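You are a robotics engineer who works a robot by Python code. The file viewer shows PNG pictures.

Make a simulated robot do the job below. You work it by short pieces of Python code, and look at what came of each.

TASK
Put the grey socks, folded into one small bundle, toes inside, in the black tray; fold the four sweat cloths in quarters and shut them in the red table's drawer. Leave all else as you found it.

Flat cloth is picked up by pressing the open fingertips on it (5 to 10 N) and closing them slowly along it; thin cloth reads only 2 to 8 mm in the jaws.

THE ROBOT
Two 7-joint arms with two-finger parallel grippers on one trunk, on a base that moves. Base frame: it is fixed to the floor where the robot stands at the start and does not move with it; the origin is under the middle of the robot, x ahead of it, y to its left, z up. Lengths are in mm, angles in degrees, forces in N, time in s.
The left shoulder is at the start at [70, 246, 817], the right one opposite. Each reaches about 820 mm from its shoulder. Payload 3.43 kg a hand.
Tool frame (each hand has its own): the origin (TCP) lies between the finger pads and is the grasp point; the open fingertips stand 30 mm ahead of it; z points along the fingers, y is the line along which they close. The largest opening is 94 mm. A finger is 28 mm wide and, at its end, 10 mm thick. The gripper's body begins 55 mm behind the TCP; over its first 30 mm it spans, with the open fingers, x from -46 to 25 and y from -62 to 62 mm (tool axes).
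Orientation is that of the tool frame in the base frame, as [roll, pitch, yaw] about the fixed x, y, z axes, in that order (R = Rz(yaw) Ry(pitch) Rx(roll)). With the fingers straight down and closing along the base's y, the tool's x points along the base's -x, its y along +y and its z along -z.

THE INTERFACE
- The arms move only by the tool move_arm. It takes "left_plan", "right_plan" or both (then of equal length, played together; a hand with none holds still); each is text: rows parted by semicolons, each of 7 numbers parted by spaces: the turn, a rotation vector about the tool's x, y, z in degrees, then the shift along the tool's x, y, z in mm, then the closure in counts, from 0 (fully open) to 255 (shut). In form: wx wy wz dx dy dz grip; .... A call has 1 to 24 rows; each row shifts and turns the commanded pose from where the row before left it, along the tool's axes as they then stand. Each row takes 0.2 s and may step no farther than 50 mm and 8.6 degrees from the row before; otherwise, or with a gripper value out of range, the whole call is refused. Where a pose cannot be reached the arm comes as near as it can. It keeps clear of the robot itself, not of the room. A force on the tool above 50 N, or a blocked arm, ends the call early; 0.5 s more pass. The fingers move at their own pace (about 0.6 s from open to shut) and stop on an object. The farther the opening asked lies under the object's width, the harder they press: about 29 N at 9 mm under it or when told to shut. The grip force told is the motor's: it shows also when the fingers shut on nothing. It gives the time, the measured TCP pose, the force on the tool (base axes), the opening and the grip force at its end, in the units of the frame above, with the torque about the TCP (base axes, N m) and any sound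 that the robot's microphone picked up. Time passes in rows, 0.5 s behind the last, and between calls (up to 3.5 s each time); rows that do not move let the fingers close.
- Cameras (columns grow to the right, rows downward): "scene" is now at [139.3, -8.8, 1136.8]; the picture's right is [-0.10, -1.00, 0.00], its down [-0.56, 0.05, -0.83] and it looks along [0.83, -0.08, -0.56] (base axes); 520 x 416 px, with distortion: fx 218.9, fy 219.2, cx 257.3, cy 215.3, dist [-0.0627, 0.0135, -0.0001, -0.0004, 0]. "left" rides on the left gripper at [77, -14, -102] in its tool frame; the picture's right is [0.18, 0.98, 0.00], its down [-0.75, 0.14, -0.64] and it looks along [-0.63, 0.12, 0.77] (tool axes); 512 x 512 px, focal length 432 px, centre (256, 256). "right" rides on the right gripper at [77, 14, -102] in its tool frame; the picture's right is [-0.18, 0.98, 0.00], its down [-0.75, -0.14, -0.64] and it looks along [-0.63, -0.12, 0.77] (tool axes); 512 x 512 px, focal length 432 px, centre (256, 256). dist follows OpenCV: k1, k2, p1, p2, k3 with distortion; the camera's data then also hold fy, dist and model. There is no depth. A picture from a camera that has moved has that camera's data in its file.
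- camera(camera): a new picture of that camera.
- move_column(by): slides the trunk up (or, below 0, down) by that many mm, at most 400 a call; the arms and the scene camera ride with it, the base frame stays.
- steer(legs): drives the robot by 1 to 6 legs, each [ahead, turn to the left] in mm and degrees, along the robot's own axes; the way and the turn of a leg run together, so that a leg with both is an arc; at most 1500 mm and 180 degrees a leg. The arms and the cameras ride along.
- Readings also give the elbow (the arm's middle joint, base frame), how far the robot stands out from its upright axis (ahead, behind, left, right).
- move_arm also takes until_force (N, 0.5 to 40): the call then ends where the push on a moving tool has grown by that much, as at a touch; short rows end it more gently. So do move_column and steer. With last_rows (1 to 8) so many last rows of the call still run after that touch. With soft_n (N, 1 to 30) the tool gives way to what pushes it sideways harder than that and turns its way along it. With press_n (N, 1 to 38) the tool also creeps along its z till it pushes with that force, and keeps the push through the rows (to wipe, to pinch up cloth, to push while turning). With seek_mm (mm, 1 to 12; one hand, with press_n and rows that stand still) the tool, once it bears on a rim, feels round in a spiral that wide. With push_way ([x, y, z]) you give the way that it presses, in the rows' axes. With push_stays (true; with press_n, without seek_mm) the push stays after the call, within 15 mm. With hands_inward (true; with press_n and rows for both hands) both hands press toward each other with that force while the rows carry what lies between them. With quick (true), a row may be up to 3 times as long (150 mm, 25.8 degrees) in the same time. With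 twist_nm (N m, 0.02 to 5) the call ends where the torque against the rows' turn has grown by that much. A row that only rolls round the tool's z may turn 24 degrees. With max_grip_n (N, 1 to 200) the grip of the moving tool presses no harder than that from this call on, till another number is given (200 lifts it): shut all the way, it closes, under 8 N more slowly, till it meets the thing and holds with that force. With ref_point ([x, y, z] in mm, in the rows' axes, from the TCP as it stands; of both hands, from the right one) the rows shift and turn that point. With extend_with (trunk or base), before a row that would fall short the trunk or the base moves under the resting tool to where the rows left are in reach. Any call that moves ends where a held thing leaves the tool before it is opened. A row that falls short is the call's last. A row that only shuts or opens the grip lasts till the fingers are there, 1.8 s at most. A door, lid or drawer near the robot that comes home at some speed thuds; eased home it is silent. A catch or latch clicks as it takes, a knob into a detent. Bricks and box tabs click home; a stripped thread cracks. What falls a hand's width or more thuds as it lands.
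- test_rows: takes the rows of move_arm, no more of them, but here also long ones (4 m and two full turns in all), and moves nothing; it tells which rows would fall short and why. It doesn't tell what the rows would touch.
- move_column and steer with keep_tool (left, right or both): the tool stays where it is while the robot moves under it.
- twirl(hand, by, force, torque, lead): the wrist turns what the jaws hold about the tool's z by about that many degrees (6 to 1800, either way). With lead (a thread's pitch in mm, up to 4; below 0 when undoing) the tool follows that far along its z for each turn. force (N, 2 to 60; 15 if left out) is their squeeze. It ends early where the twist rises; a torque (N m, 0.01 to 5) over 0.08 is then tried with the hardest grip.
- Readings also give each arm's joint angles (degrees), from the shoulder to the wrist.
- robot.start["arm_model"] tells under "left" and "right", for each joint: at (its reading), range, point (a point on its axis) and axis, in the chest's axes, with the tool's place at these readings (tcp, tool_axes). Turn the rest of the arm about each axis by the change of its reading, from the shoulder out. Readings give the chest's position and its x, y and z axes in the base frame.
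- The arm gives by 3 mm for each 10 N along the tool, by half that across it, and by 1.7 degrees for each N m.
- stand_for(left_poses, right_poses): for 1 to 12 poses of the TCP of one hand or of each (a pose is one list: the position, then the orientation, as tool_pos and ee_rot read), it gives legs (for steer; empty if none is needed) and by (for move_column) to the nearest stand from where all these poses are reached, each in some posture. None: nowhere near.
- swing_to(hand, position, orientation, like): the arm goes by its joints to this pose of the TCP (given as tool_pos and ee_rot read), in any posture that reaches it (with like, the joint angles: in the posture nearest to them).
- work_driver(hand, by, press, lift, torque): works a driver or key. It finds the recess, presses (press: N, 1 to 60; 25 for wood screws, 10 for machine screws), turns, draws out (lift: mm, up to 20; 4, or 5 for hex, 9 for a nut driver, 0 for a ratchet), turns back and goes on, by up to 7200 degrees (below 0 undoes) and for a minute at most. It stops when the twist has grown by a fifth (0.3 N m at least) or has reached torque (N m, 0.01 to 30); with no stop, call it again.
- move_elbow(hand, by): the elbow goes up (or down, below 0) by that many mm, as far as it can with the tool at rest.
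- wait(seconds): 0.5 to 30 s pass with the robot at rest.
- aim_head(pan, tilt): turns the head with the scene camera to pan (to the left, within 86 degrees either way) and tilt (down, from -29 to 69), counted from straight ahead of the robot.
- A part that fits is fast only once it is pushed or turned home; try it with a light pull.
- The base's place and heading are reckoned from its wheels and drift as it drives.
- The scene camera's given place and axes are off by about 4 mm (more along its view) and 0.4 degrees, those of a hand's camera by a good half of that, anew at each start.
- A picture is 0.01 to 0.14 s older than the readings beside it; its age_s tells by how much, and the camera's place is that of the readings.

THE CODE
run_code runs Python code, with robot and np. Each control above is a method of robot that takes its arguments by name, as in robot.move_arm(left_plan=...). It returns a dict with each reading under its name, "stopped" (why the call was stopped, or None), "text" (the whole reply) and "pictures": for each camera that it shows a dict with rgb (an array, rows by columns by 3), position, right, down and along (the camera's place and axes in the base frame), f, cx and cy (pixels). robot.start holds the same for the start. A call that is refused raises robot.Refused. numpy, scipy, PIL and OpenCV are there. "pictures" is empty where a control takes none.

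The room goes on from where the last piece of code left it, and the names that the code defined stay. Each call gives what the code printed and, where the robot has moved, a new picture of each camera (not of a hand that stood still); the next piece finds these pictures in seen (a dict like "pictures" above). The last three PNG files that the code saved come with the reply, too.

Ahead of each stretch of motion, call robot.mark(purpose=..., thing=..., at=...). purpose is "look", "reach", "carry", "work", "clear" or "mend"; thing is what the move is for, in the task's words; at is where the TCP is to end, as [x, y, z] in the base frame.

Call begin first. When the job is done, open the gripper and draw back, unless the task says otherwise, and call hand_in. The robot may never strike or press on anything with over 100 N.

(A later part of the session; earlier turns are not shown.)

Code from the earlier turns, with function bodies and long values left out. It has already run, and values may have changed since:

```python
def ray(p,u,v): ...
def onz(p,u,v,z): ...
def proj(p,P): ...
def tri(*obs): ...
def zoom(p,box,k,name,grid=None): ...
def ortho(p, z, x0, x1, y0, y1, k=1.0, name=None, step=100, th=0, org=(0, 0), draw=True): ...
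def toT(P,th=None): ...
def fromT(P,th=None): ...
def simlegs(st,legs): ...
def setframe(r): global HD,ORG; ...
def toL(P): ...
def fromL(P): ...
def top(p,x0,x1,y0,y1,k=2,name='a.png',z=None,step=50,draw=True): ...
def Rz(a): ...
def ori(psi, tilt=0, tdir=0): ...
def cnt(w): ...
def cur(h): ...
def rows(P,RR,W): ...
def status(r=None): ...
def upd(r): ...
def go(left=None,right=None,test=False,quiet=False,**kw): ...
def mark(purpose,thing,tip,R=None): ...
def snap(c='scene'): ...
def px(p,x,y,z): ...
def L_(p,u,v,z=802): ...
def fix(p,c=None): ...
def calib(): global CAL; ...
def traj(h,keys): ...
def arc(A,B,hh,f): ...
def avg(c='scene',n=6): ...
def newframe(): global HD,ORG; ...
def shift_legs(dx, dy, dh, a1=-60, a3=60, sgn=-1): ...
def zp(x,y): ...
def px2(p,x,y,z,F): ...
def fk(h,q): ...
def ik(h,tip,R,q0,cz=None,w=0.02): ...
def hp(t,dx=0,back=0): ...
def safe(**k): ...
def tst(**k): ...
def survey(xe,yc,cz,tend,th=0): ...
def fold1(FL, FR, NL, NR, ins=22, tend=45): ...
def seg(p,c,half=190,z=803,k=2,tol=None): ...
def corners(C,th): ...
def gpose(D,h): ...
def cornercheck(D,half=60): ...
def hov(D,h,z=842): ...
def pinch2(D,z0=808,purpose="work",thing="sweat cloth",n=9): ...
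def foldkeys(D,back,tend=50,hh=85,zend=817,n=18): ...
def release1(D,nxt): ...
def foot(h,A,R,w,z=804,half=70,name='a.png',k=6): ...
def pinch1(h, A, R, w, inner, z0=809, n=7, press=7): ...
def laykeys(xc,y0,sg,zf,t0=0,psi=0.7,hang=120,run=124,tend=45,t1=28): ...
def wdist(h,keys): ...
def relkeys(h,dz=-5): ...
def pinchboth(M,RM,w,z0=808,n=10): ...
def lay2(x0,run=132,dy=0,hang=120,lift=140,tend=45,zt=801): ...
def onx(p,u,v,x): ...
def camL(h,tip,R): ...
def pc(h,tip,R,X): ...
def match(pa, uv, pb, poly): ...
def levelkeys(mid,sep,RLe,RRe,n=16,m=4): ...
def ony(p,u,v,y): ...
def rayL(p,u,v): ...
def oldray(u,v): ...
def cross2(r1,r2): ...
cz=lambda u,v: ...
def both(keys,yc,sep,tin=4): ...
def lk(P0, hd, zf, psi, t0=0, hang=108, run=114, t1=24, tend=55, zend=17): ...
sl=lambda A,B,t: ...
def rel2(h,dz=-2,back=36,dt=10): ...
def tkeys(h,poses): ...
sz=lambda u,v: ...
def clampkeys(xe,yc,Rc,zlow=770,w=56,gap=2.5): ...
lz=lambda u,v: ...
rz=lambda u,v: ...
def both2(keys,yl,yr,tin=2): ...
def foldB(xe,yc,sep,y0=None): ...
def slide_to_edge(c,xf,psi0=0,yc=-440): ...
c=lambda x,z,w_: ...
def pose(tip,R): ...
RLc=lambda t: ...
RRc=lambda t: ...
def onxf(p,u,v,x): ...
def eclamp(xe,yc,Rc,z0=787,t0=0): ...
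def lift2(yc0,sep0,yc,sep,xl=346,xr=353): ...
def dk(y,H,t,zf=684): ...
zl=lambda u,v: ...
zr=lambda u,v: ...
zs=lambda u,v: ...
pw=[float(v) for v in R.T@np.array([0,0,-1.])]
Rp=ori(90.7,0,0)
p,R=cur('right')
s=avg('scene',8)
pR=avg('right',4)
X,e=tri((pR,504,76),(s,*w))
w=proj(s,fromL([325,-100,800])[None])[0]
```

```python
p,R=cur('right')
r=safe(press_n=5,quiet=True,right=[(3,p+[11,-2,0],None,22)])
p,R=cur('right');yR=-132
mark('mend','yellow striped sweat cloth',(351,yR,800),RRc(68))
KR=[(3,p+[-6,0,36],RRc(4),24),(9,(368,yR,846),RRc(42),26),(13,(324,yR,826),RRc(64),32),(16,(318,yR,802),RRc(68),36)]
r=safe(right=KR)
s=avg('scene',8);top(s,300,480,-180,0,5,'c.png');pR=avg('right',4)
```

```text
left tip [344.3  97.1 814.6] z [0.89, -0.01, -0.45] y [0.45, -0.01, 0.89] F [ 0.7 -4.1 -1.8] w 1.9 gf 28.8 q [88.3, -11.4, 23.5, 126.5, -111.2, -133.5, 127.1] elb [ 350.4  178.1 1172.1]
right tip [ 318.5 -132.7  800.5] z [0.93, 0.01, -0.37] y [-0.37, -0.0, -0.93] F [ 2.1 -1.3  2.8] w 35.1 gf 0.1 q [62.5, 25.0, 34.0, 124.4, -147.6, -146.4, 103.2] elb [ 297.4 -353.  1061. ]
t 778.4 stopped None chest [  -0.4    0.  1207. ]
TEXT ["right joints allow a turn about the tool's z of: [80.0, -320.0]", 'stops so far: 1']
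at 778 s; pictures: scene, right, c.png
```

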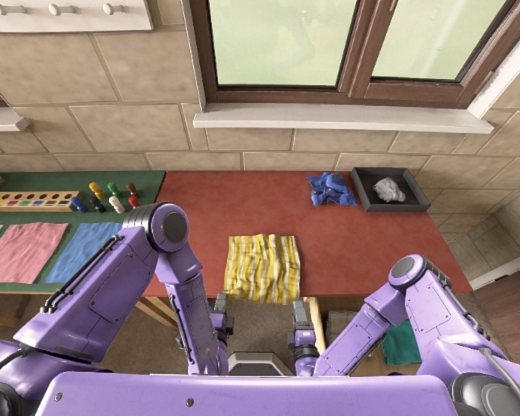

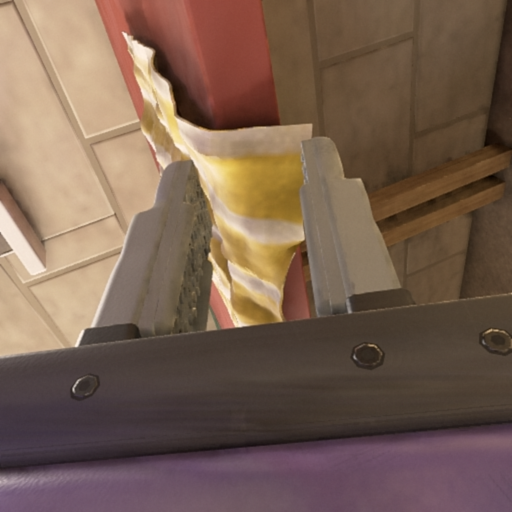

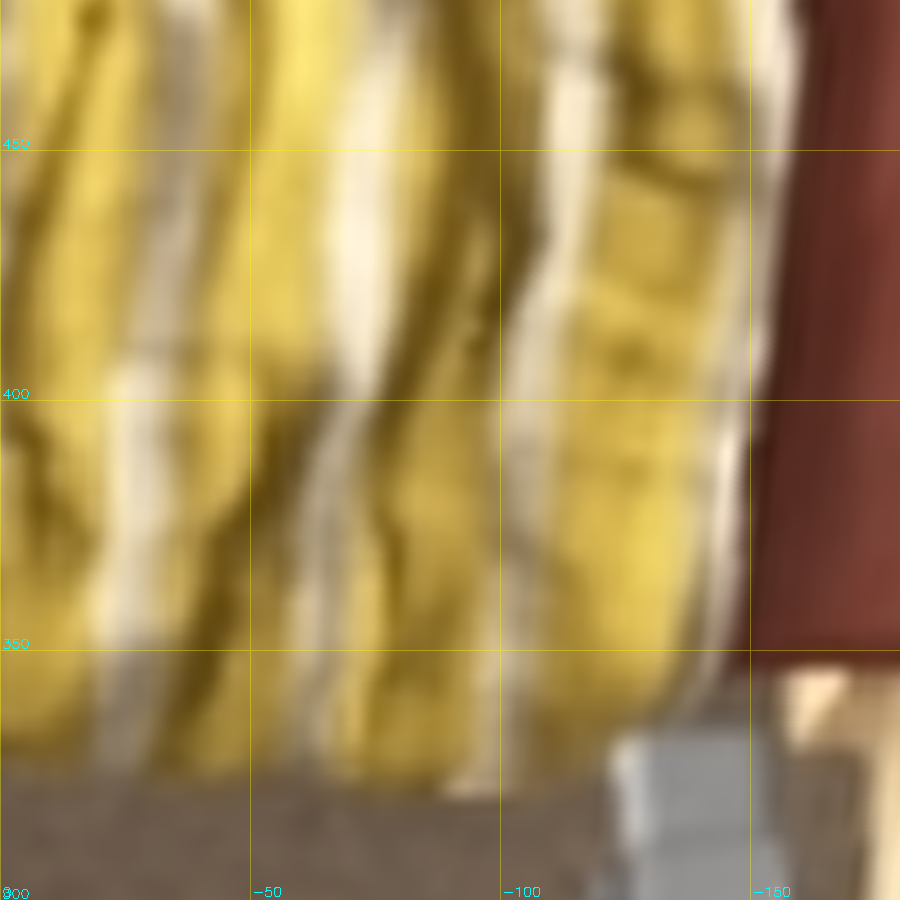

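```python
zoom(pR,(150,60,350,300),4,'b.png')
for uv in [(180,118),(215,130),(260,127),(312,124)]:
    print(uv,ony(pR,*uv,-146),ony(pR,*uv,-141),ony(pR,*uv,-136))
w=proj(s,fromL([320.5,-97,800])[None])[0];print(match(s,w,pR,[(302,160),(304,200),(304,240),(285,270)]))
```

```text
(180, 118) [ 365.8 -146.   812.8] [ 379.2 -141.   811. ] [ 392.6 -136.   809.2]
(215, 130) [ 343.3 -146.   804.6] [ 354.9 -141.   802.2] [ 366.6 -136.   799.8]
(260, 127) [ 332.9 -146.   790.5] [ 343.7 -141.   787. ] [ 354.6 -136.   783.5]
(312, 124) [ 321.4 -146.   775.6] [ 331.3 -141.   770.9] [ 341.3 -136.   766.2]
(array([325.6, -99.5, 782.3]), 0.1, array([304. , 230.3]))
at 778 s; pictures: b.png
```

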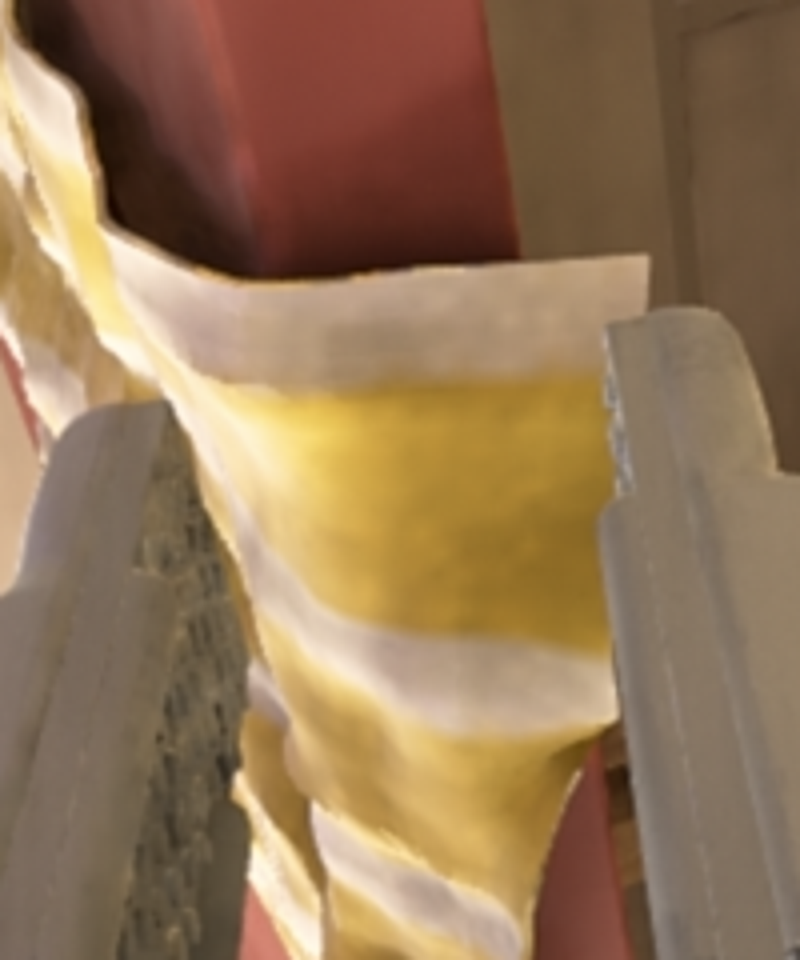

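```python
Rc=RRc(73);yv=Rc[:,1]*-np.sign(Rc[2,1]);c=lambda x,z,w:np.array([x,-128.5,z])-yv*w/2
KR=[(3,c(315,760,54),Rc,54),(7,c(349,761,54),Rc,54),(10,c(341,780,38),Rc,38),(13,c(337,795,20),Rc,20)]
r=safe(right=KR);pR=avg('right',4);zoom(pR,(150,60,350,300),4,'b.png')
```

```text
left tip [344.3  97.1 814.6] z [0.89, -0.01, -0.45] y [0.45, -0.01, 0.89] F [ 0.9 -4.1 -1.9] w 1.9 gf 29.1 q [88.3, -11.4, 23.5, 126.5, -111.2, -133.5, 127.1] elb [ 350.4  178.1 1171. ]
right tip [ 340.7 -129.1  803.9] z [0.95, 0.01, -0.3] y [-0.3, -0.01, -0.95] F [ 2.9 -1.3  1.6] w 19.7 gf 0.0 q [63.0, 23.9, 34.7, 120.9, -148.6, -146.9, 103.5] elb [ 300.6 -348.3 1062. ]
t 781.3 stopped None chest [  -0.3    0.  1207. ]
TEXT ["right joints allow a turn about the tool's z of: [80.0, -320.0]", 'stops so far: 1']
at 781 s; pictures: scene, right, b.png
```

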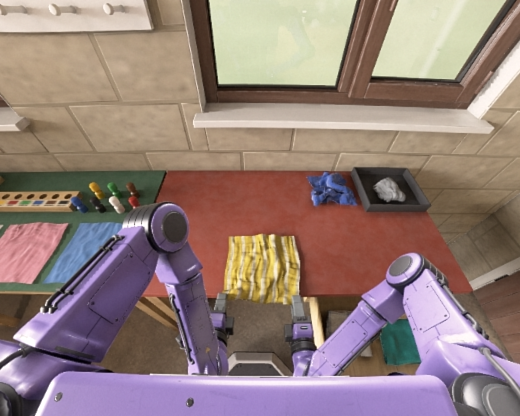

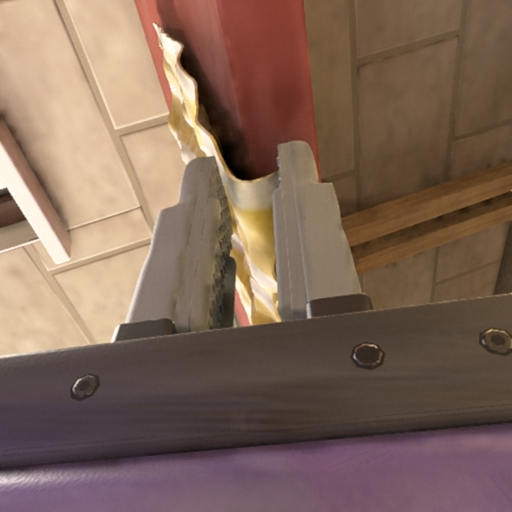

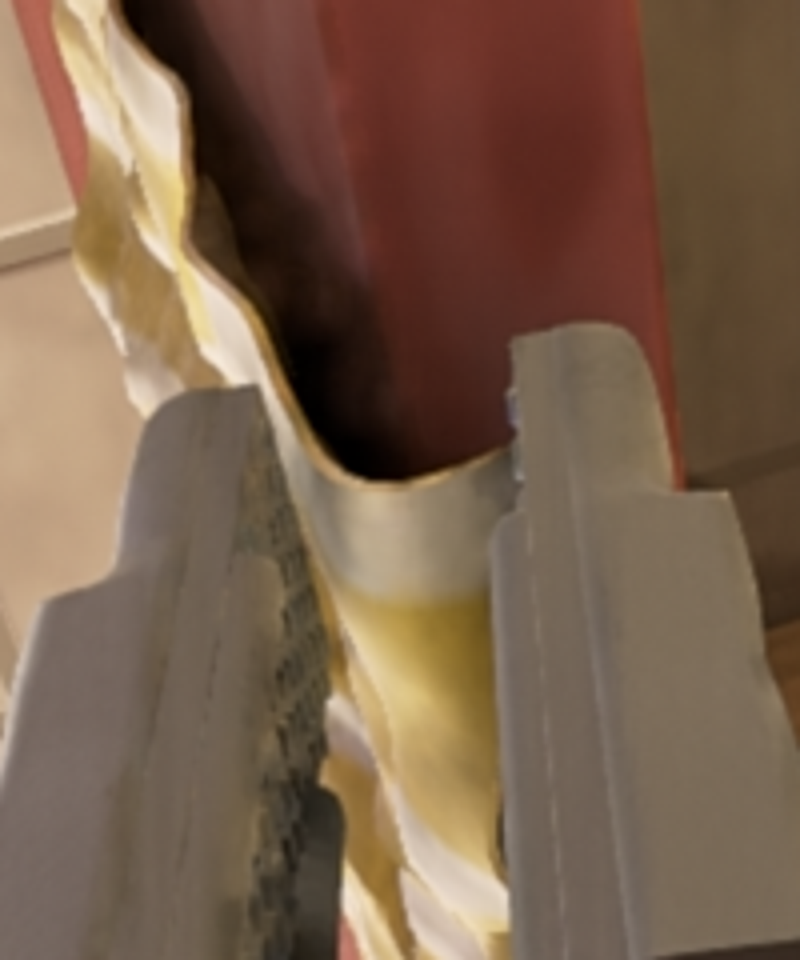

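```python
for uv in [(197,120),(215,145),(230,173),(245,182),(262,179),(277,173)]:
    print(uv,ony(pR,*uv,-144),ony(pR,*uv,-140),ony(pR,*uv,-136))
s=avg('scene',8);top(s,300,400,-170,-70,9,'c.png')
```

```text
(197, 120) [ 375.9 -144.   814.3] [ 386.3 -140.   813.3] [ 396.6 -136.   812.4]
(215, 145) [ 349.7 -144.   813.1] [ 358.5 -140.   812.1] [ 367.2 -136.   811. ]
(230, 173) [ 327.9 -144.   813.4] [ 335.2 -140.   812.4] [ 342.6 -136.   811.4]
(245, 182) [ 320.1 -144.   810.9] [ 326.9 -140.   809.7] [ 333.8 -136.   808.5]
(262, 179) [ 318.7 -144.   806.1] [ 325.5 -140.   804.6] [ 332.3 -136.   803.1]
(277, 173) [ 319.3 -144.   801.2] [ 326.1 -140.   799.4] [ 333.  -136.   797.6]
at 781 s; pictures: c.png
```

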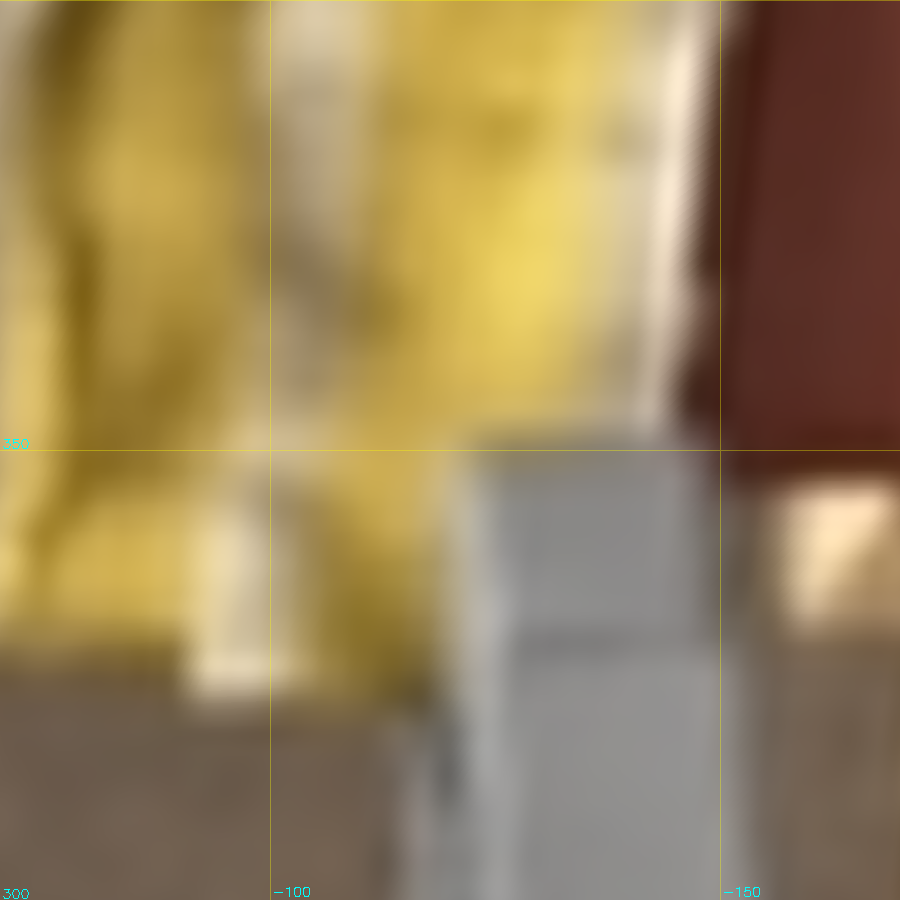

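```python
KR=[(4,c(326,800,16),Rc,16),(6,c(326,804,10),Rc,10)]
r=safe(right=KR);pR=avg('right',4);zoom(pR,(150,60,350,300),4,'b.png')
```

```text
left tip [344.4  97.1 814.5] z [0.89, -0.01, -0.45] y [0.45, -0.01, 0.89] F [ 0.8 -4.4 -2.3] w 1.9 gf 29.4 q [88.3, -11.4, 23.5, 126.5, -111.2, -133.5, 127.1] elb [ 350.4  178.1 1171. ]
right tip [ 327.3 -128.2  808.8] z [0.96, 0.01, -0.29] y [-0.29, -0.01, -0.96] F [ 2.4 -0.9  2.2] w 9.5 gf 0.1 q [60.2, 25.4, 35.9, 122.0, -149.1, -150.6, 103.8] elb [ 291.5 -354.1 1053. ]
t 783.7 stopped None chest [  -0.3    0.  1207. ]
TEXT ["right joints allow a turn about the tool's z of: [80.0, -290.0]", 'stops so far: 1']
at 784 s; pictures: scene, right, b.png
```

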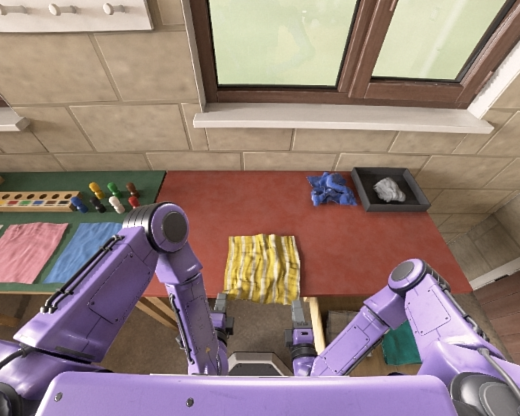

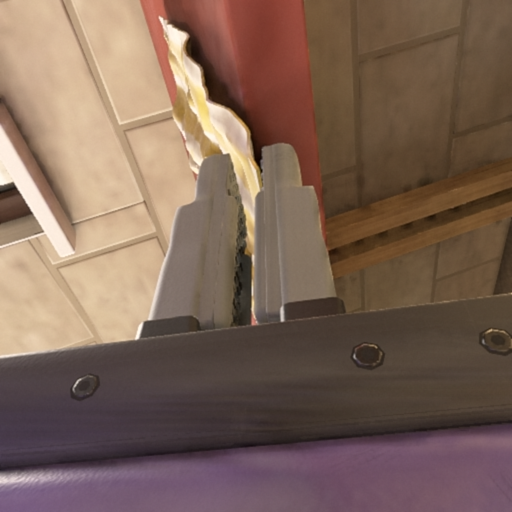

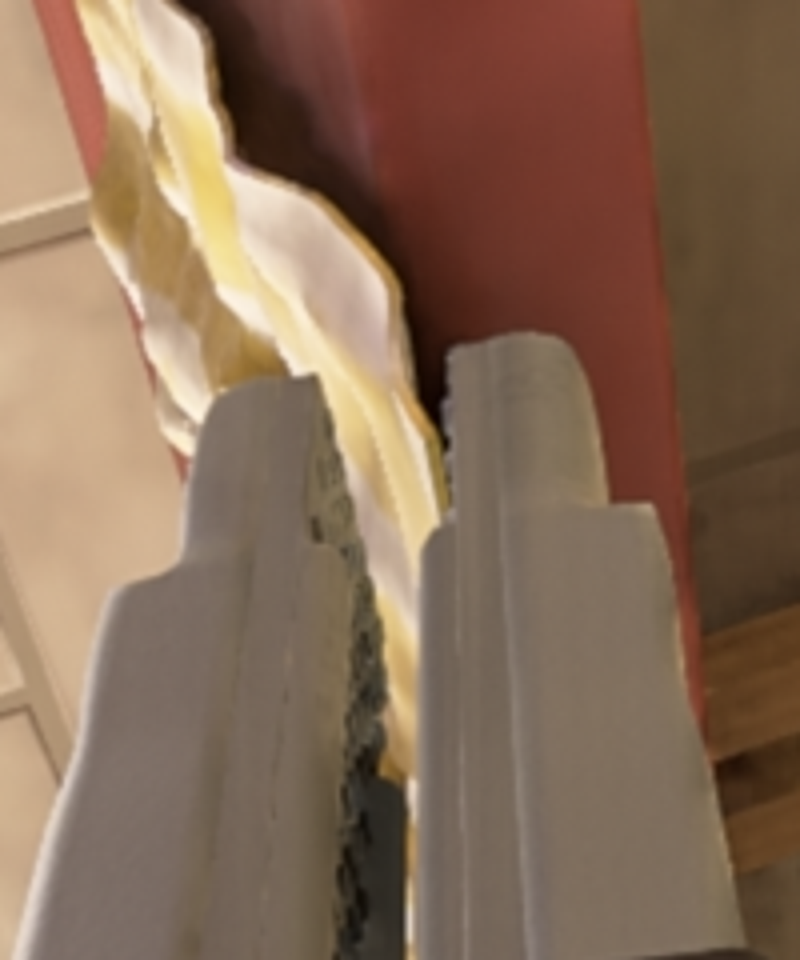

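```python
r=safe(right=[(1,c(328,805,4),Rc,0),(4,None,None,0)]);pR=avg('right',4);zoom(pR,(150,60,350,300),4,'b.png')
```

```text
left tip [344.4  97.1 814.6] z [0.89, -0.01, -0.45] y [0.45, -0.01, 0.89] F [ 0.6 -4.2 -1.9] w 1.9 gf 28.8 q [88.3, -11.4, 23.5, 126.5, -111.2, -133.5, 127.1] elb [ 350.4  178.1 1171. ]
right tip [ 328.4 -128.2  806.7] z [0.96, 0.01, -0.29] y [-0.29, 0.0, -0.96] F [ 2.3 -0.6  2.8] w 1.9 gf 29.4 q [60.4, 25.1, 35.6, 121.6, -149.4, -149.9, 104.3] elb [ 292.3 -352.8 1053. ]
t 784.6 stopped None chest [  -0.3    0.  1207. ]
TEXT ["right joints allow a turn about the tool's z of: [80.0, -300.0]", 'stops so far: 1']
at 785 s; pictures: scene, right, b.png
```

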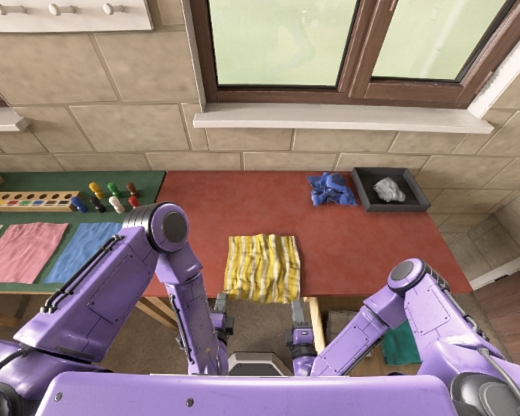

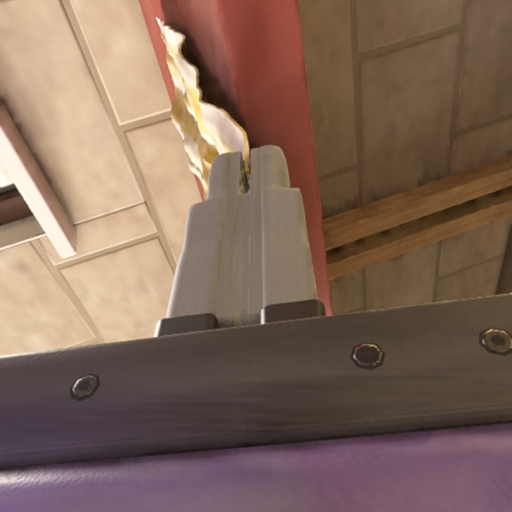

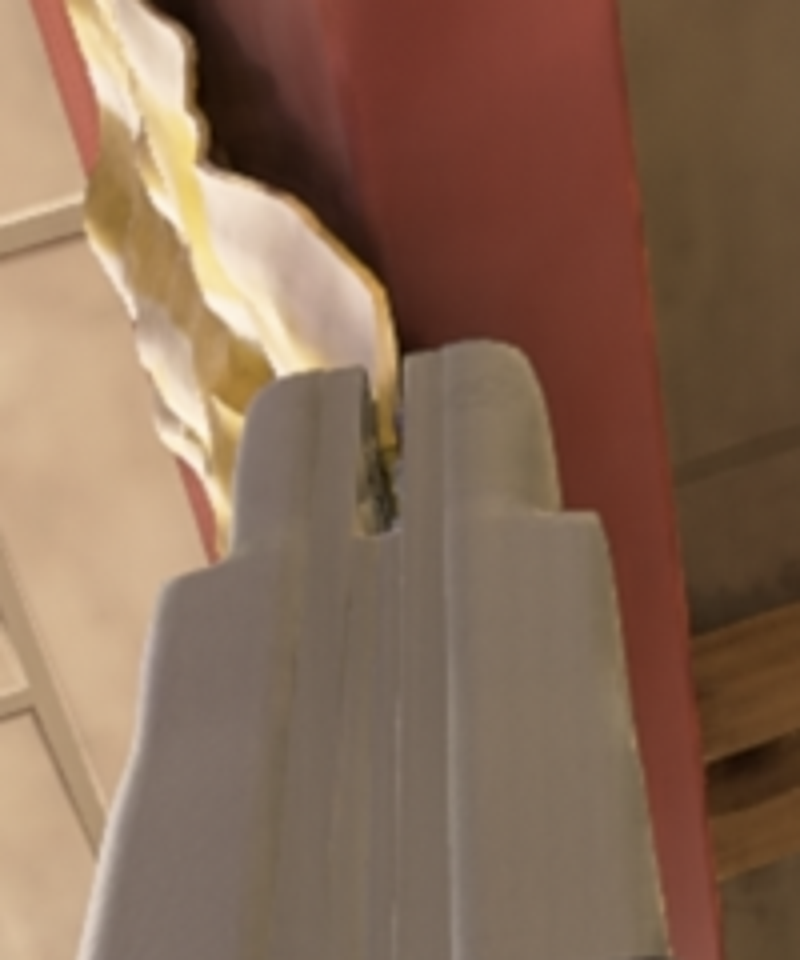

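```python
K=lift2(-15.5,225.4,-55,229,xl=345,xr=336)
K['left'][0]=(2,(346,97,828),RLc(63),0)
mark('work','yellow striped sweat cloth',(425,-170,1095))
r=safe(**K)
s=avg('scene',4);zoom(s,(170,120,420,320),4,'a.png');pR=avg('right',3);pL=avg('left',3)
```

```text
left tip [ 424.4   59.7 1095.1] z [0.0, -0.05, -1.0] y [1.0, -0.0, 0.0] F [ 1.  -0.1 -1.1] w 1.9 gf 29.0 q [139.4, 26.1, 56.3, 109.7, -25.1, -81.9, -3.4] elb [ 258.4  351.7 1400. ]
right tip [ 424.3 -169.  1096.5] z [0.0, 0.05, -1.0] y [-1.0, 0.0, -0.0] F [ 0.7 -0.3 -0.1] w 1.9 gf 28.6 q [145.1, 44.9, 48.3, 117.5, -28.6, -88.9, -9.4] elb [ 211.6 -435.  1375. ]
t 789.0 stopped None chest [   0.1    0.1 1204.8]
TEXT ["left joints allow a turn about the tool's z of: [230.0, -220.0]", "right joints allow a turn about the tool's z of: [220.0, -220.0]", 'stops so far: 1']
at 790 s; pictures: scene, right, left, a.png
```

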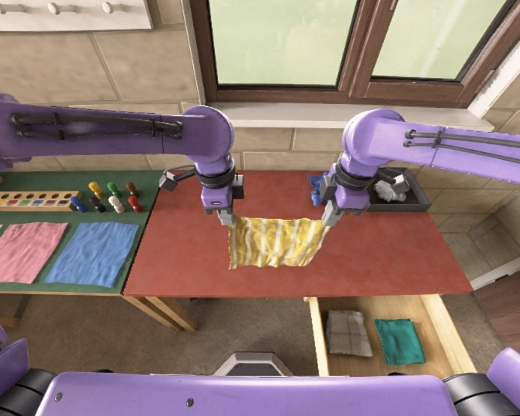

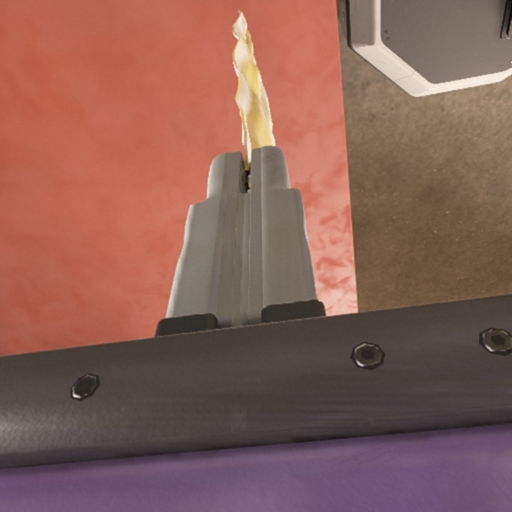

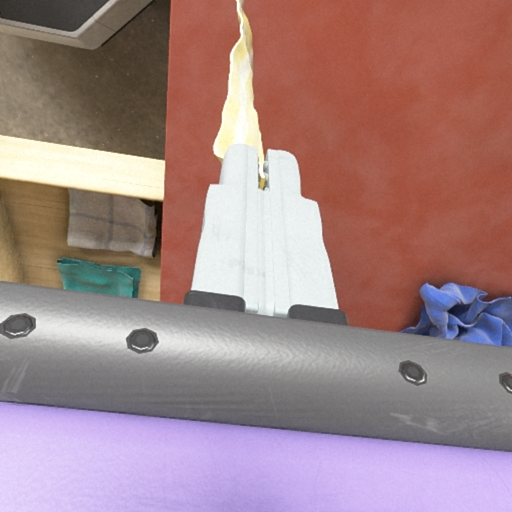

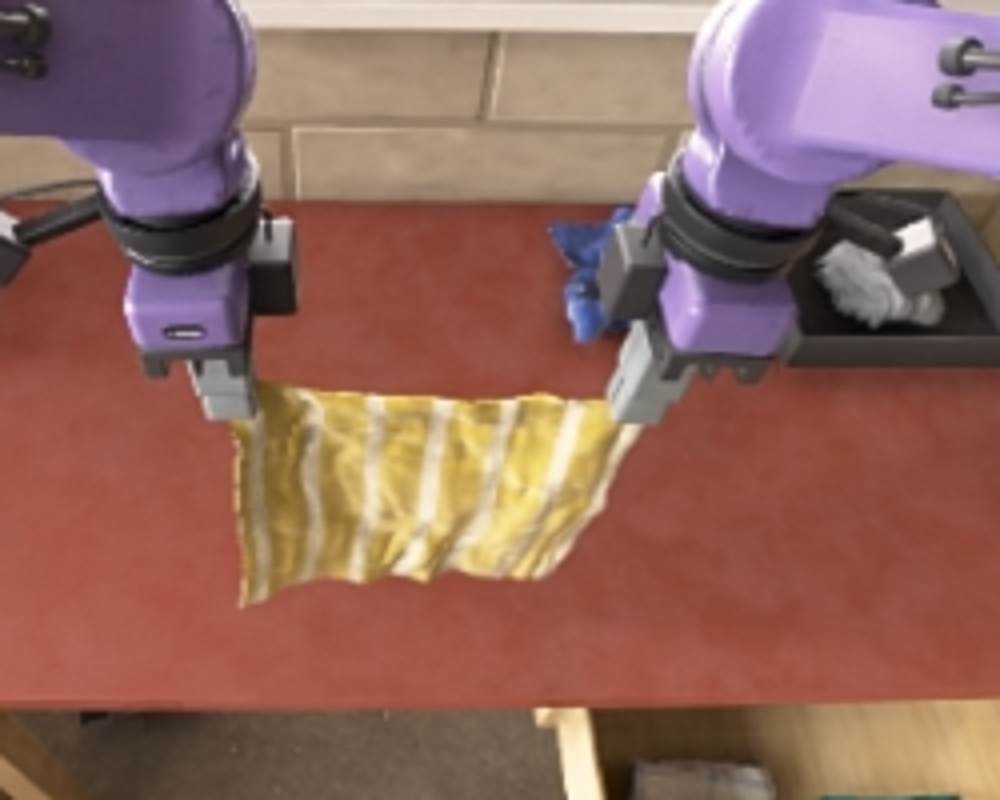

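```python
X,e=tri((pR,240,11),(s,307,264.5));print(toL(X).round(),e);print(onxf(s,230,271.7,412),onxf(s,230,271.7,425))
K=both([(4,412,260,0),(6,408,240,0),(10,466,221,0),(12,502,200,0),(16,546,158,0),(20,582,118,0)],-55,235,tin=3)
mark('work','yellow striped sweat cloth',(582,-172,920))
r=safe(**K)
s=avg('scene',6);top(s,350,700,-250,150,2.5,'c.png')
```

```text
[ 433. -169.  852.] [2.4, 2.4]
[412.   77.1 833.4] [425.   80.7 803.2]
left tip [581.6  62.  918.8] z [-0.0, -0.05, -1.0] y [1.0, -0.0, -0.0] F [ 0.5 -1.9 -0.6] w 1.9 gf 28.8 q [106.1, 11.6, 52.0, 70.5, -37.9, -73.8, -23.7] elb [ 351.6  281.3 1268. ]
right tip [ 582.  -172.3  920.6] z [0.0, 0.05, -1.0] y [-1.0, -0.0, -0.0] F [-0.6  0.8  0.7] w 1.9 gf 29.0 q [108.8, 27.8, 50.1, 79.3, -42.7, -73.4, -30.9] elb [ 328.6 -361.1 1274. ]
t 794.1 stopped None chest [   0.1    0.1 1205.8]
TEXT ["left joints allow a turn about the tool's z of: [160.0, -230.0]", "right joints allow a turn about the tool's z of: [250.0, -150.0]", 'stops so far: 1']
at 794 s; pictures: scene, right, left, c.png
```

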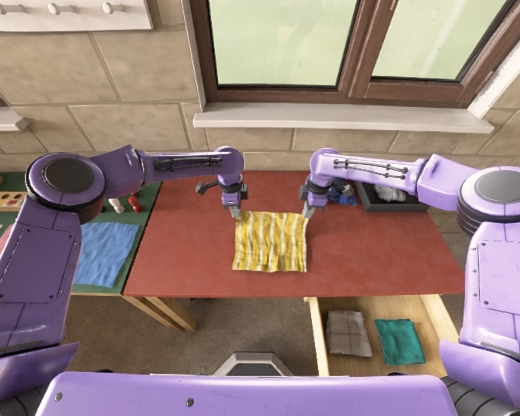

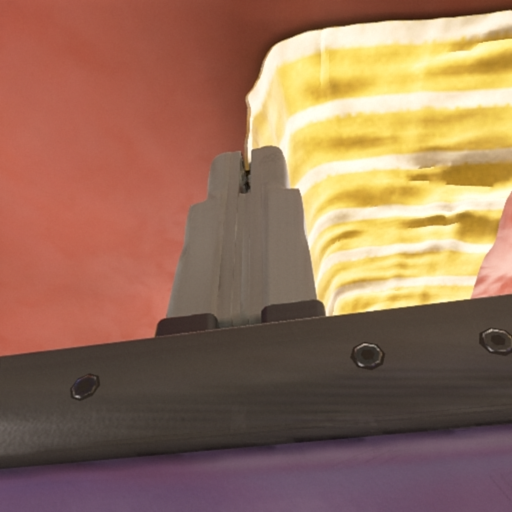

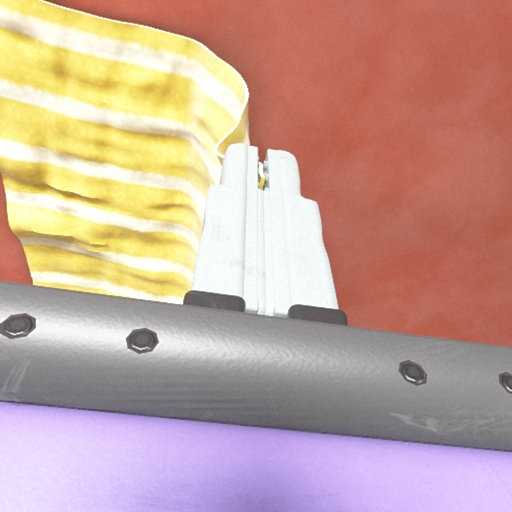

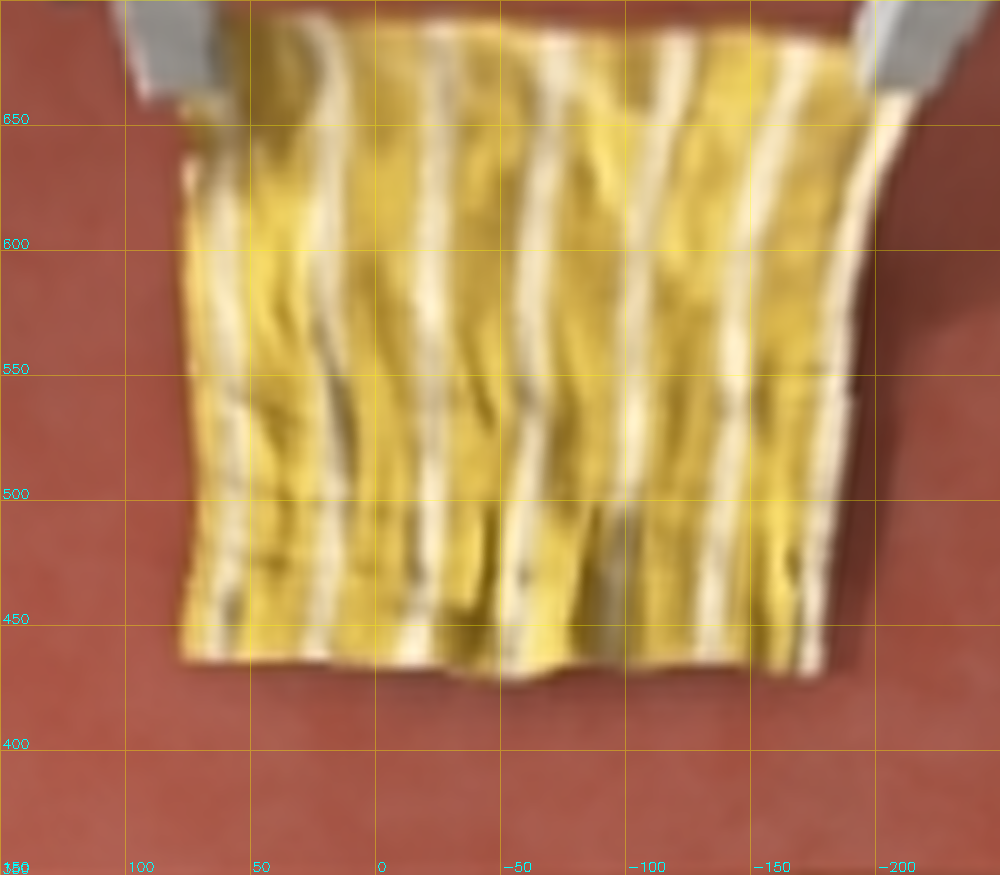

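```python
xe=433
K=both([(3,xe+128,114,0),(6,xe+97,107,9),(9,xe+68,92,20),(12,xe+46,67,31),(15,xe+31,40,41),(18,xe+21,14,47)],-50,233,tin=2)
mark('work','yellow striped sweat cloth',K['right'][-1][1],K['right'][-1][2])
r=safe(**K,quiet=True)
pR=avg('right',2);pL=avg('left',2);zoom(pR,(0,0,512,330),1.5,'a.png');zoom(pL,(0,0,512,330),1.5,'b.png')
kl,el=rel2('left');kr,er=rel2('right');cy=(497,-51)
KL=kl+[(11,el+[5,20,45],ori(-90,24,-15),30),(22,(470,200,900),ori(-90,10,-90),48)]
KR=kr+[(10,er+[6,0,40],ori(82,27,0),34),(17,(474,-105,872),ori(41,12,0),70),(24,(*cy,845),ori(0),88)]
mark('clear','yellow striped sweat cloth',(*cy,845))
r=safe(left=KL,right=KR)
s=avg('scene',6);top(s,350,700,-250,150,2.5,'c.png')
```

```text
left tip [469.4 200.  899.6] z [0.0, -0.18, -0.98] y [1.0, -0.0, 0.0] F [ 0.2  0.4 -0.9] w 47.0 gf 0.1 q [127.5, 37.4, 27.8, 109.8, -45.6, -48.0, -37.3] elb [ 275.1  412.  1329. ]
right tip [497.3 -51.5 845.8] z [0.0, 0.01, -1.0] y [0.0, 1.0, 0.01] F [-0.3 -0.8  0.2] w 88.8 gf 0.0 q [102.2, 14.5, 51.5, 88.7, -57.2, -64.8, 83.1] elb [ 353.5 -296.1 1248. ]
t 803.7 stopped None chest [  -0.3    0.1 1205.3]
TEXT ["left joints allow a turn about the tool's z of: [150.0, -290.0]", "right joints allow a turn about the tool's z of: [130.0, -260.0]", 'stops so far: 1']
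at 804 s; pictures: scene, right, left, a.png, b.png, c.png
```

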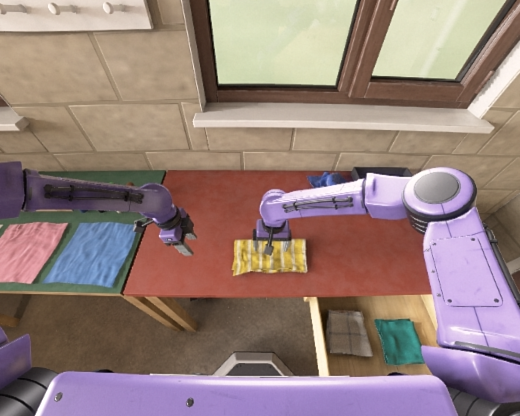

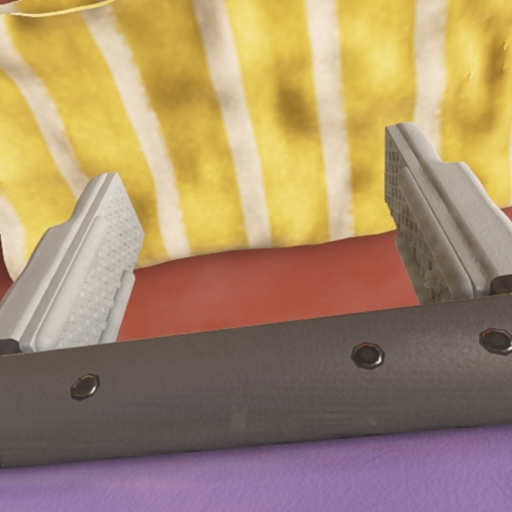

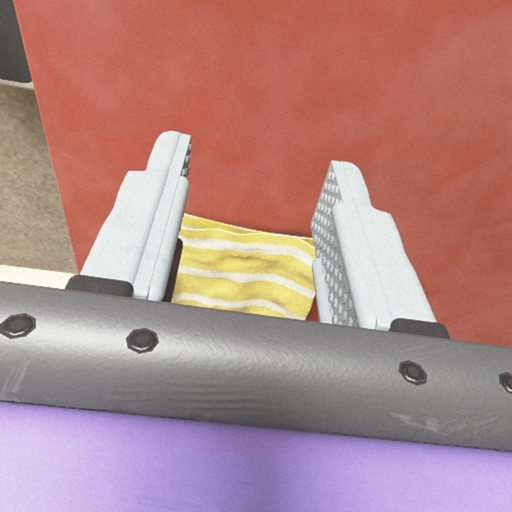

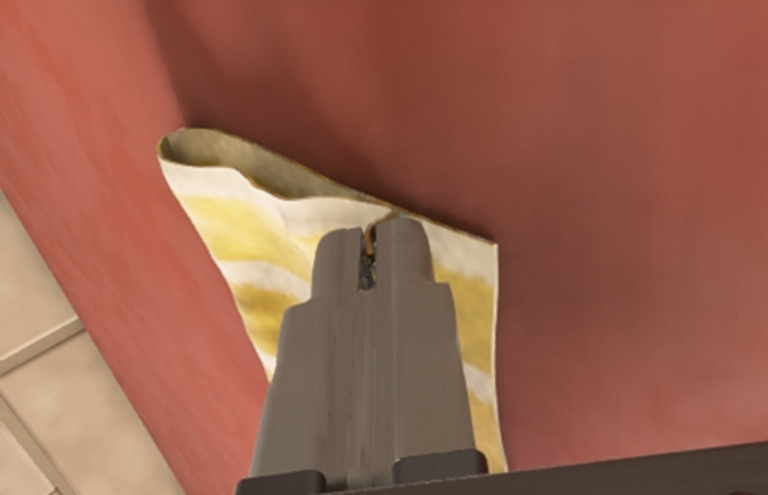

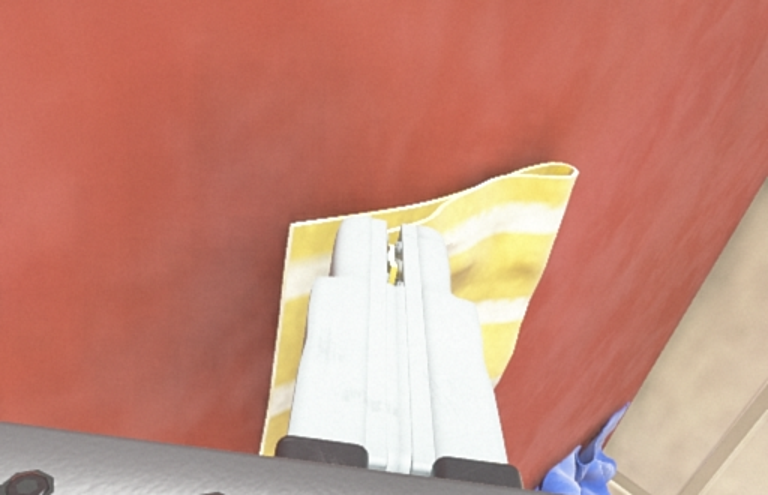

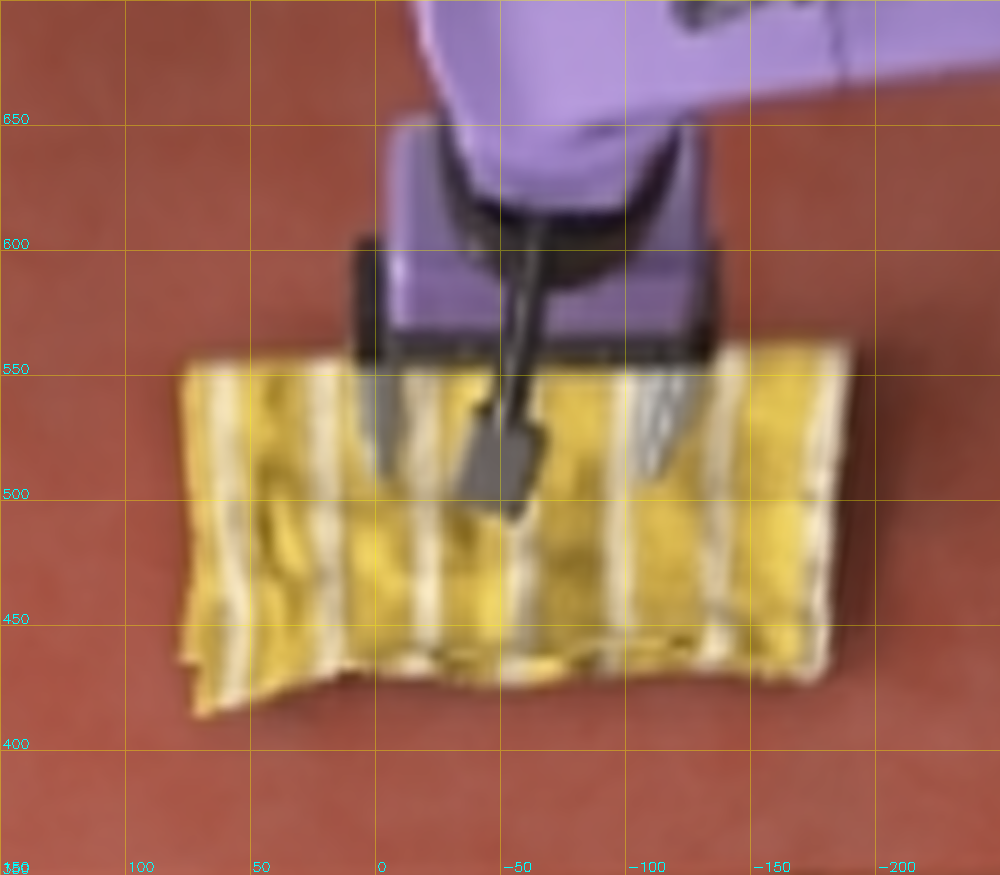

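```python
mark('work','yellow striped sweat cloth',(480,-440,802))
r=slide_to_edge((494,-51),480);status(r)
s=avg('scene',8);top(s,300,650,-580,-300,2.8,'c.png',z=804)
```

```text
left tip [469.2 200.3 899.5] z [0.0, -0.18, -0.98] y [1.0, -0.0, 0.0] F [ 0.2  0.5 -1.1] w 47.0 gf 0.1 q [127.4, 37.4, 27.8, 109.8, -45.6, -47.9, -37.3] elb [ 275.1  412.  1329. ]
right tip [ 481.8 -439.8  803.3] z [0.0, -0.0, -1.0] y [-1.0, -0.02, -0.0] F [0.9 0.3 4.1] w 87.8 gf 0.7 q [100.7, 65.5, 45.2, 88.2, -66.0, -64.9, -54.3] elb [ 210.1 -500.5 1211. ]
t 810.3 stopped None chest [  -0.5    0.7 1205.3]
TEXT ["right joints allow a turn about the tool's z of: [310.0, -120.0]", 'stops so far: 1']
at 810 s; pictures: scene, right, c.png
```

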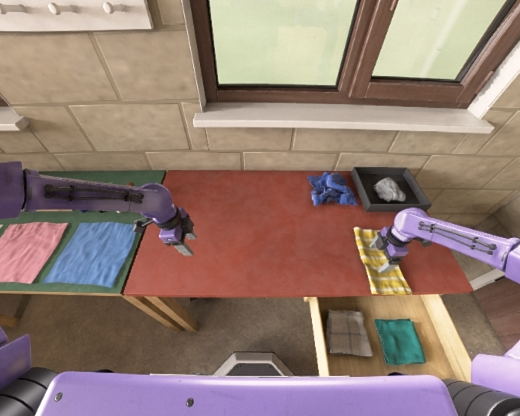

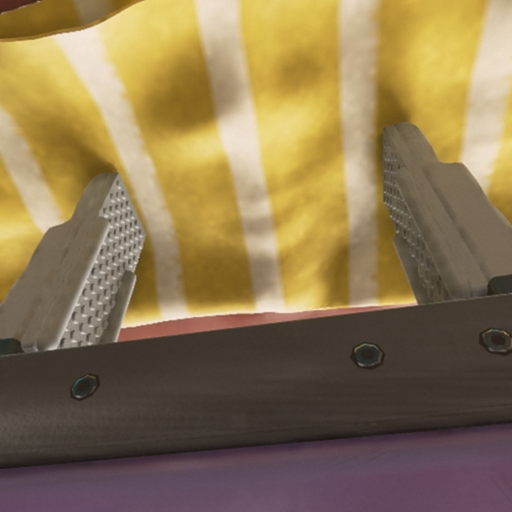

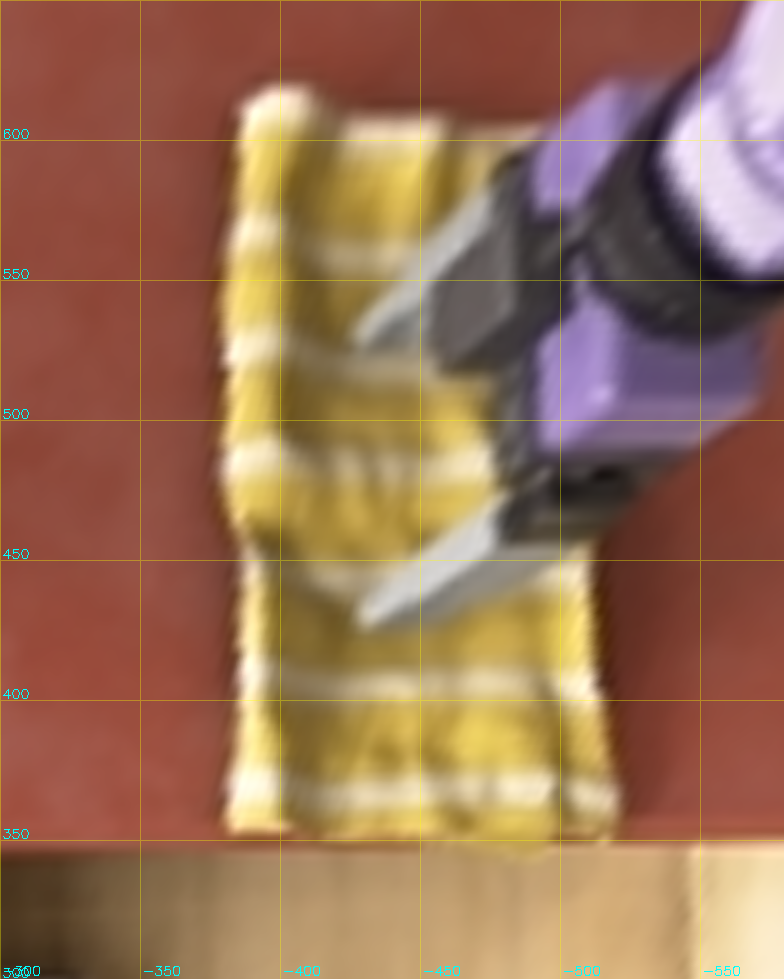

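```python
p,R=cur('right')
r=safe(press_n=4,quiet=True,right=[(3,p+[-12,0,0],None,88)])
p,R=cur('right');Rc=ori(90.7,68,.7);yc=-446
K=[(3,p+[-5,0,35],R,80),(9,(378,yc,862),ori(90.7,38,.7),48),(13,(322,yc,835),Rc,40),(16,(324,yc,805),Rc,40)]
mark('reach','yellow striped sweat cloth',(354,yc,800),Rc)
r=safe(right=K)
s=avg('scene',6);top(s,300,450,-540,-360,5,'c.png',z=802);pR=avg('right',3);zoom(pR,(100,0,400,330),3,'b.png')
```

```text
left tip [469.4 199.8 899.5] z [0.0, -0.18, -0.98] y [1.0, -0.0, 0.0] F [ 0.7  0.1 -1. ] w 47.0 gf 0.0 q [127.3, 37.4, 27.8, 109.8, -45.7, -47.8, -37.3] elb [ 275.3  411.  1330. ]
right tip [ 323.  -446.   803.9] z [0.93, 0.01, -0.38] y [-0.38, 0.0, -0.93] F [ 2.  -1.7  1.7] w 40.0 gf 0.0 q [107.3, 139.6, 21.1, 116.4, -135.4, 20.1, -100.5] elb [-126.4 -442.  1116. ]
t 815.1 stopped None chest [  -0.3   -0.1 1206.1]
TEXT ["right joints allow a turn about the tool's z of: [300.0, -90.0]", 'stops so far: 1']
at 815 s; pictures: scene, right, c.png, b.png
```

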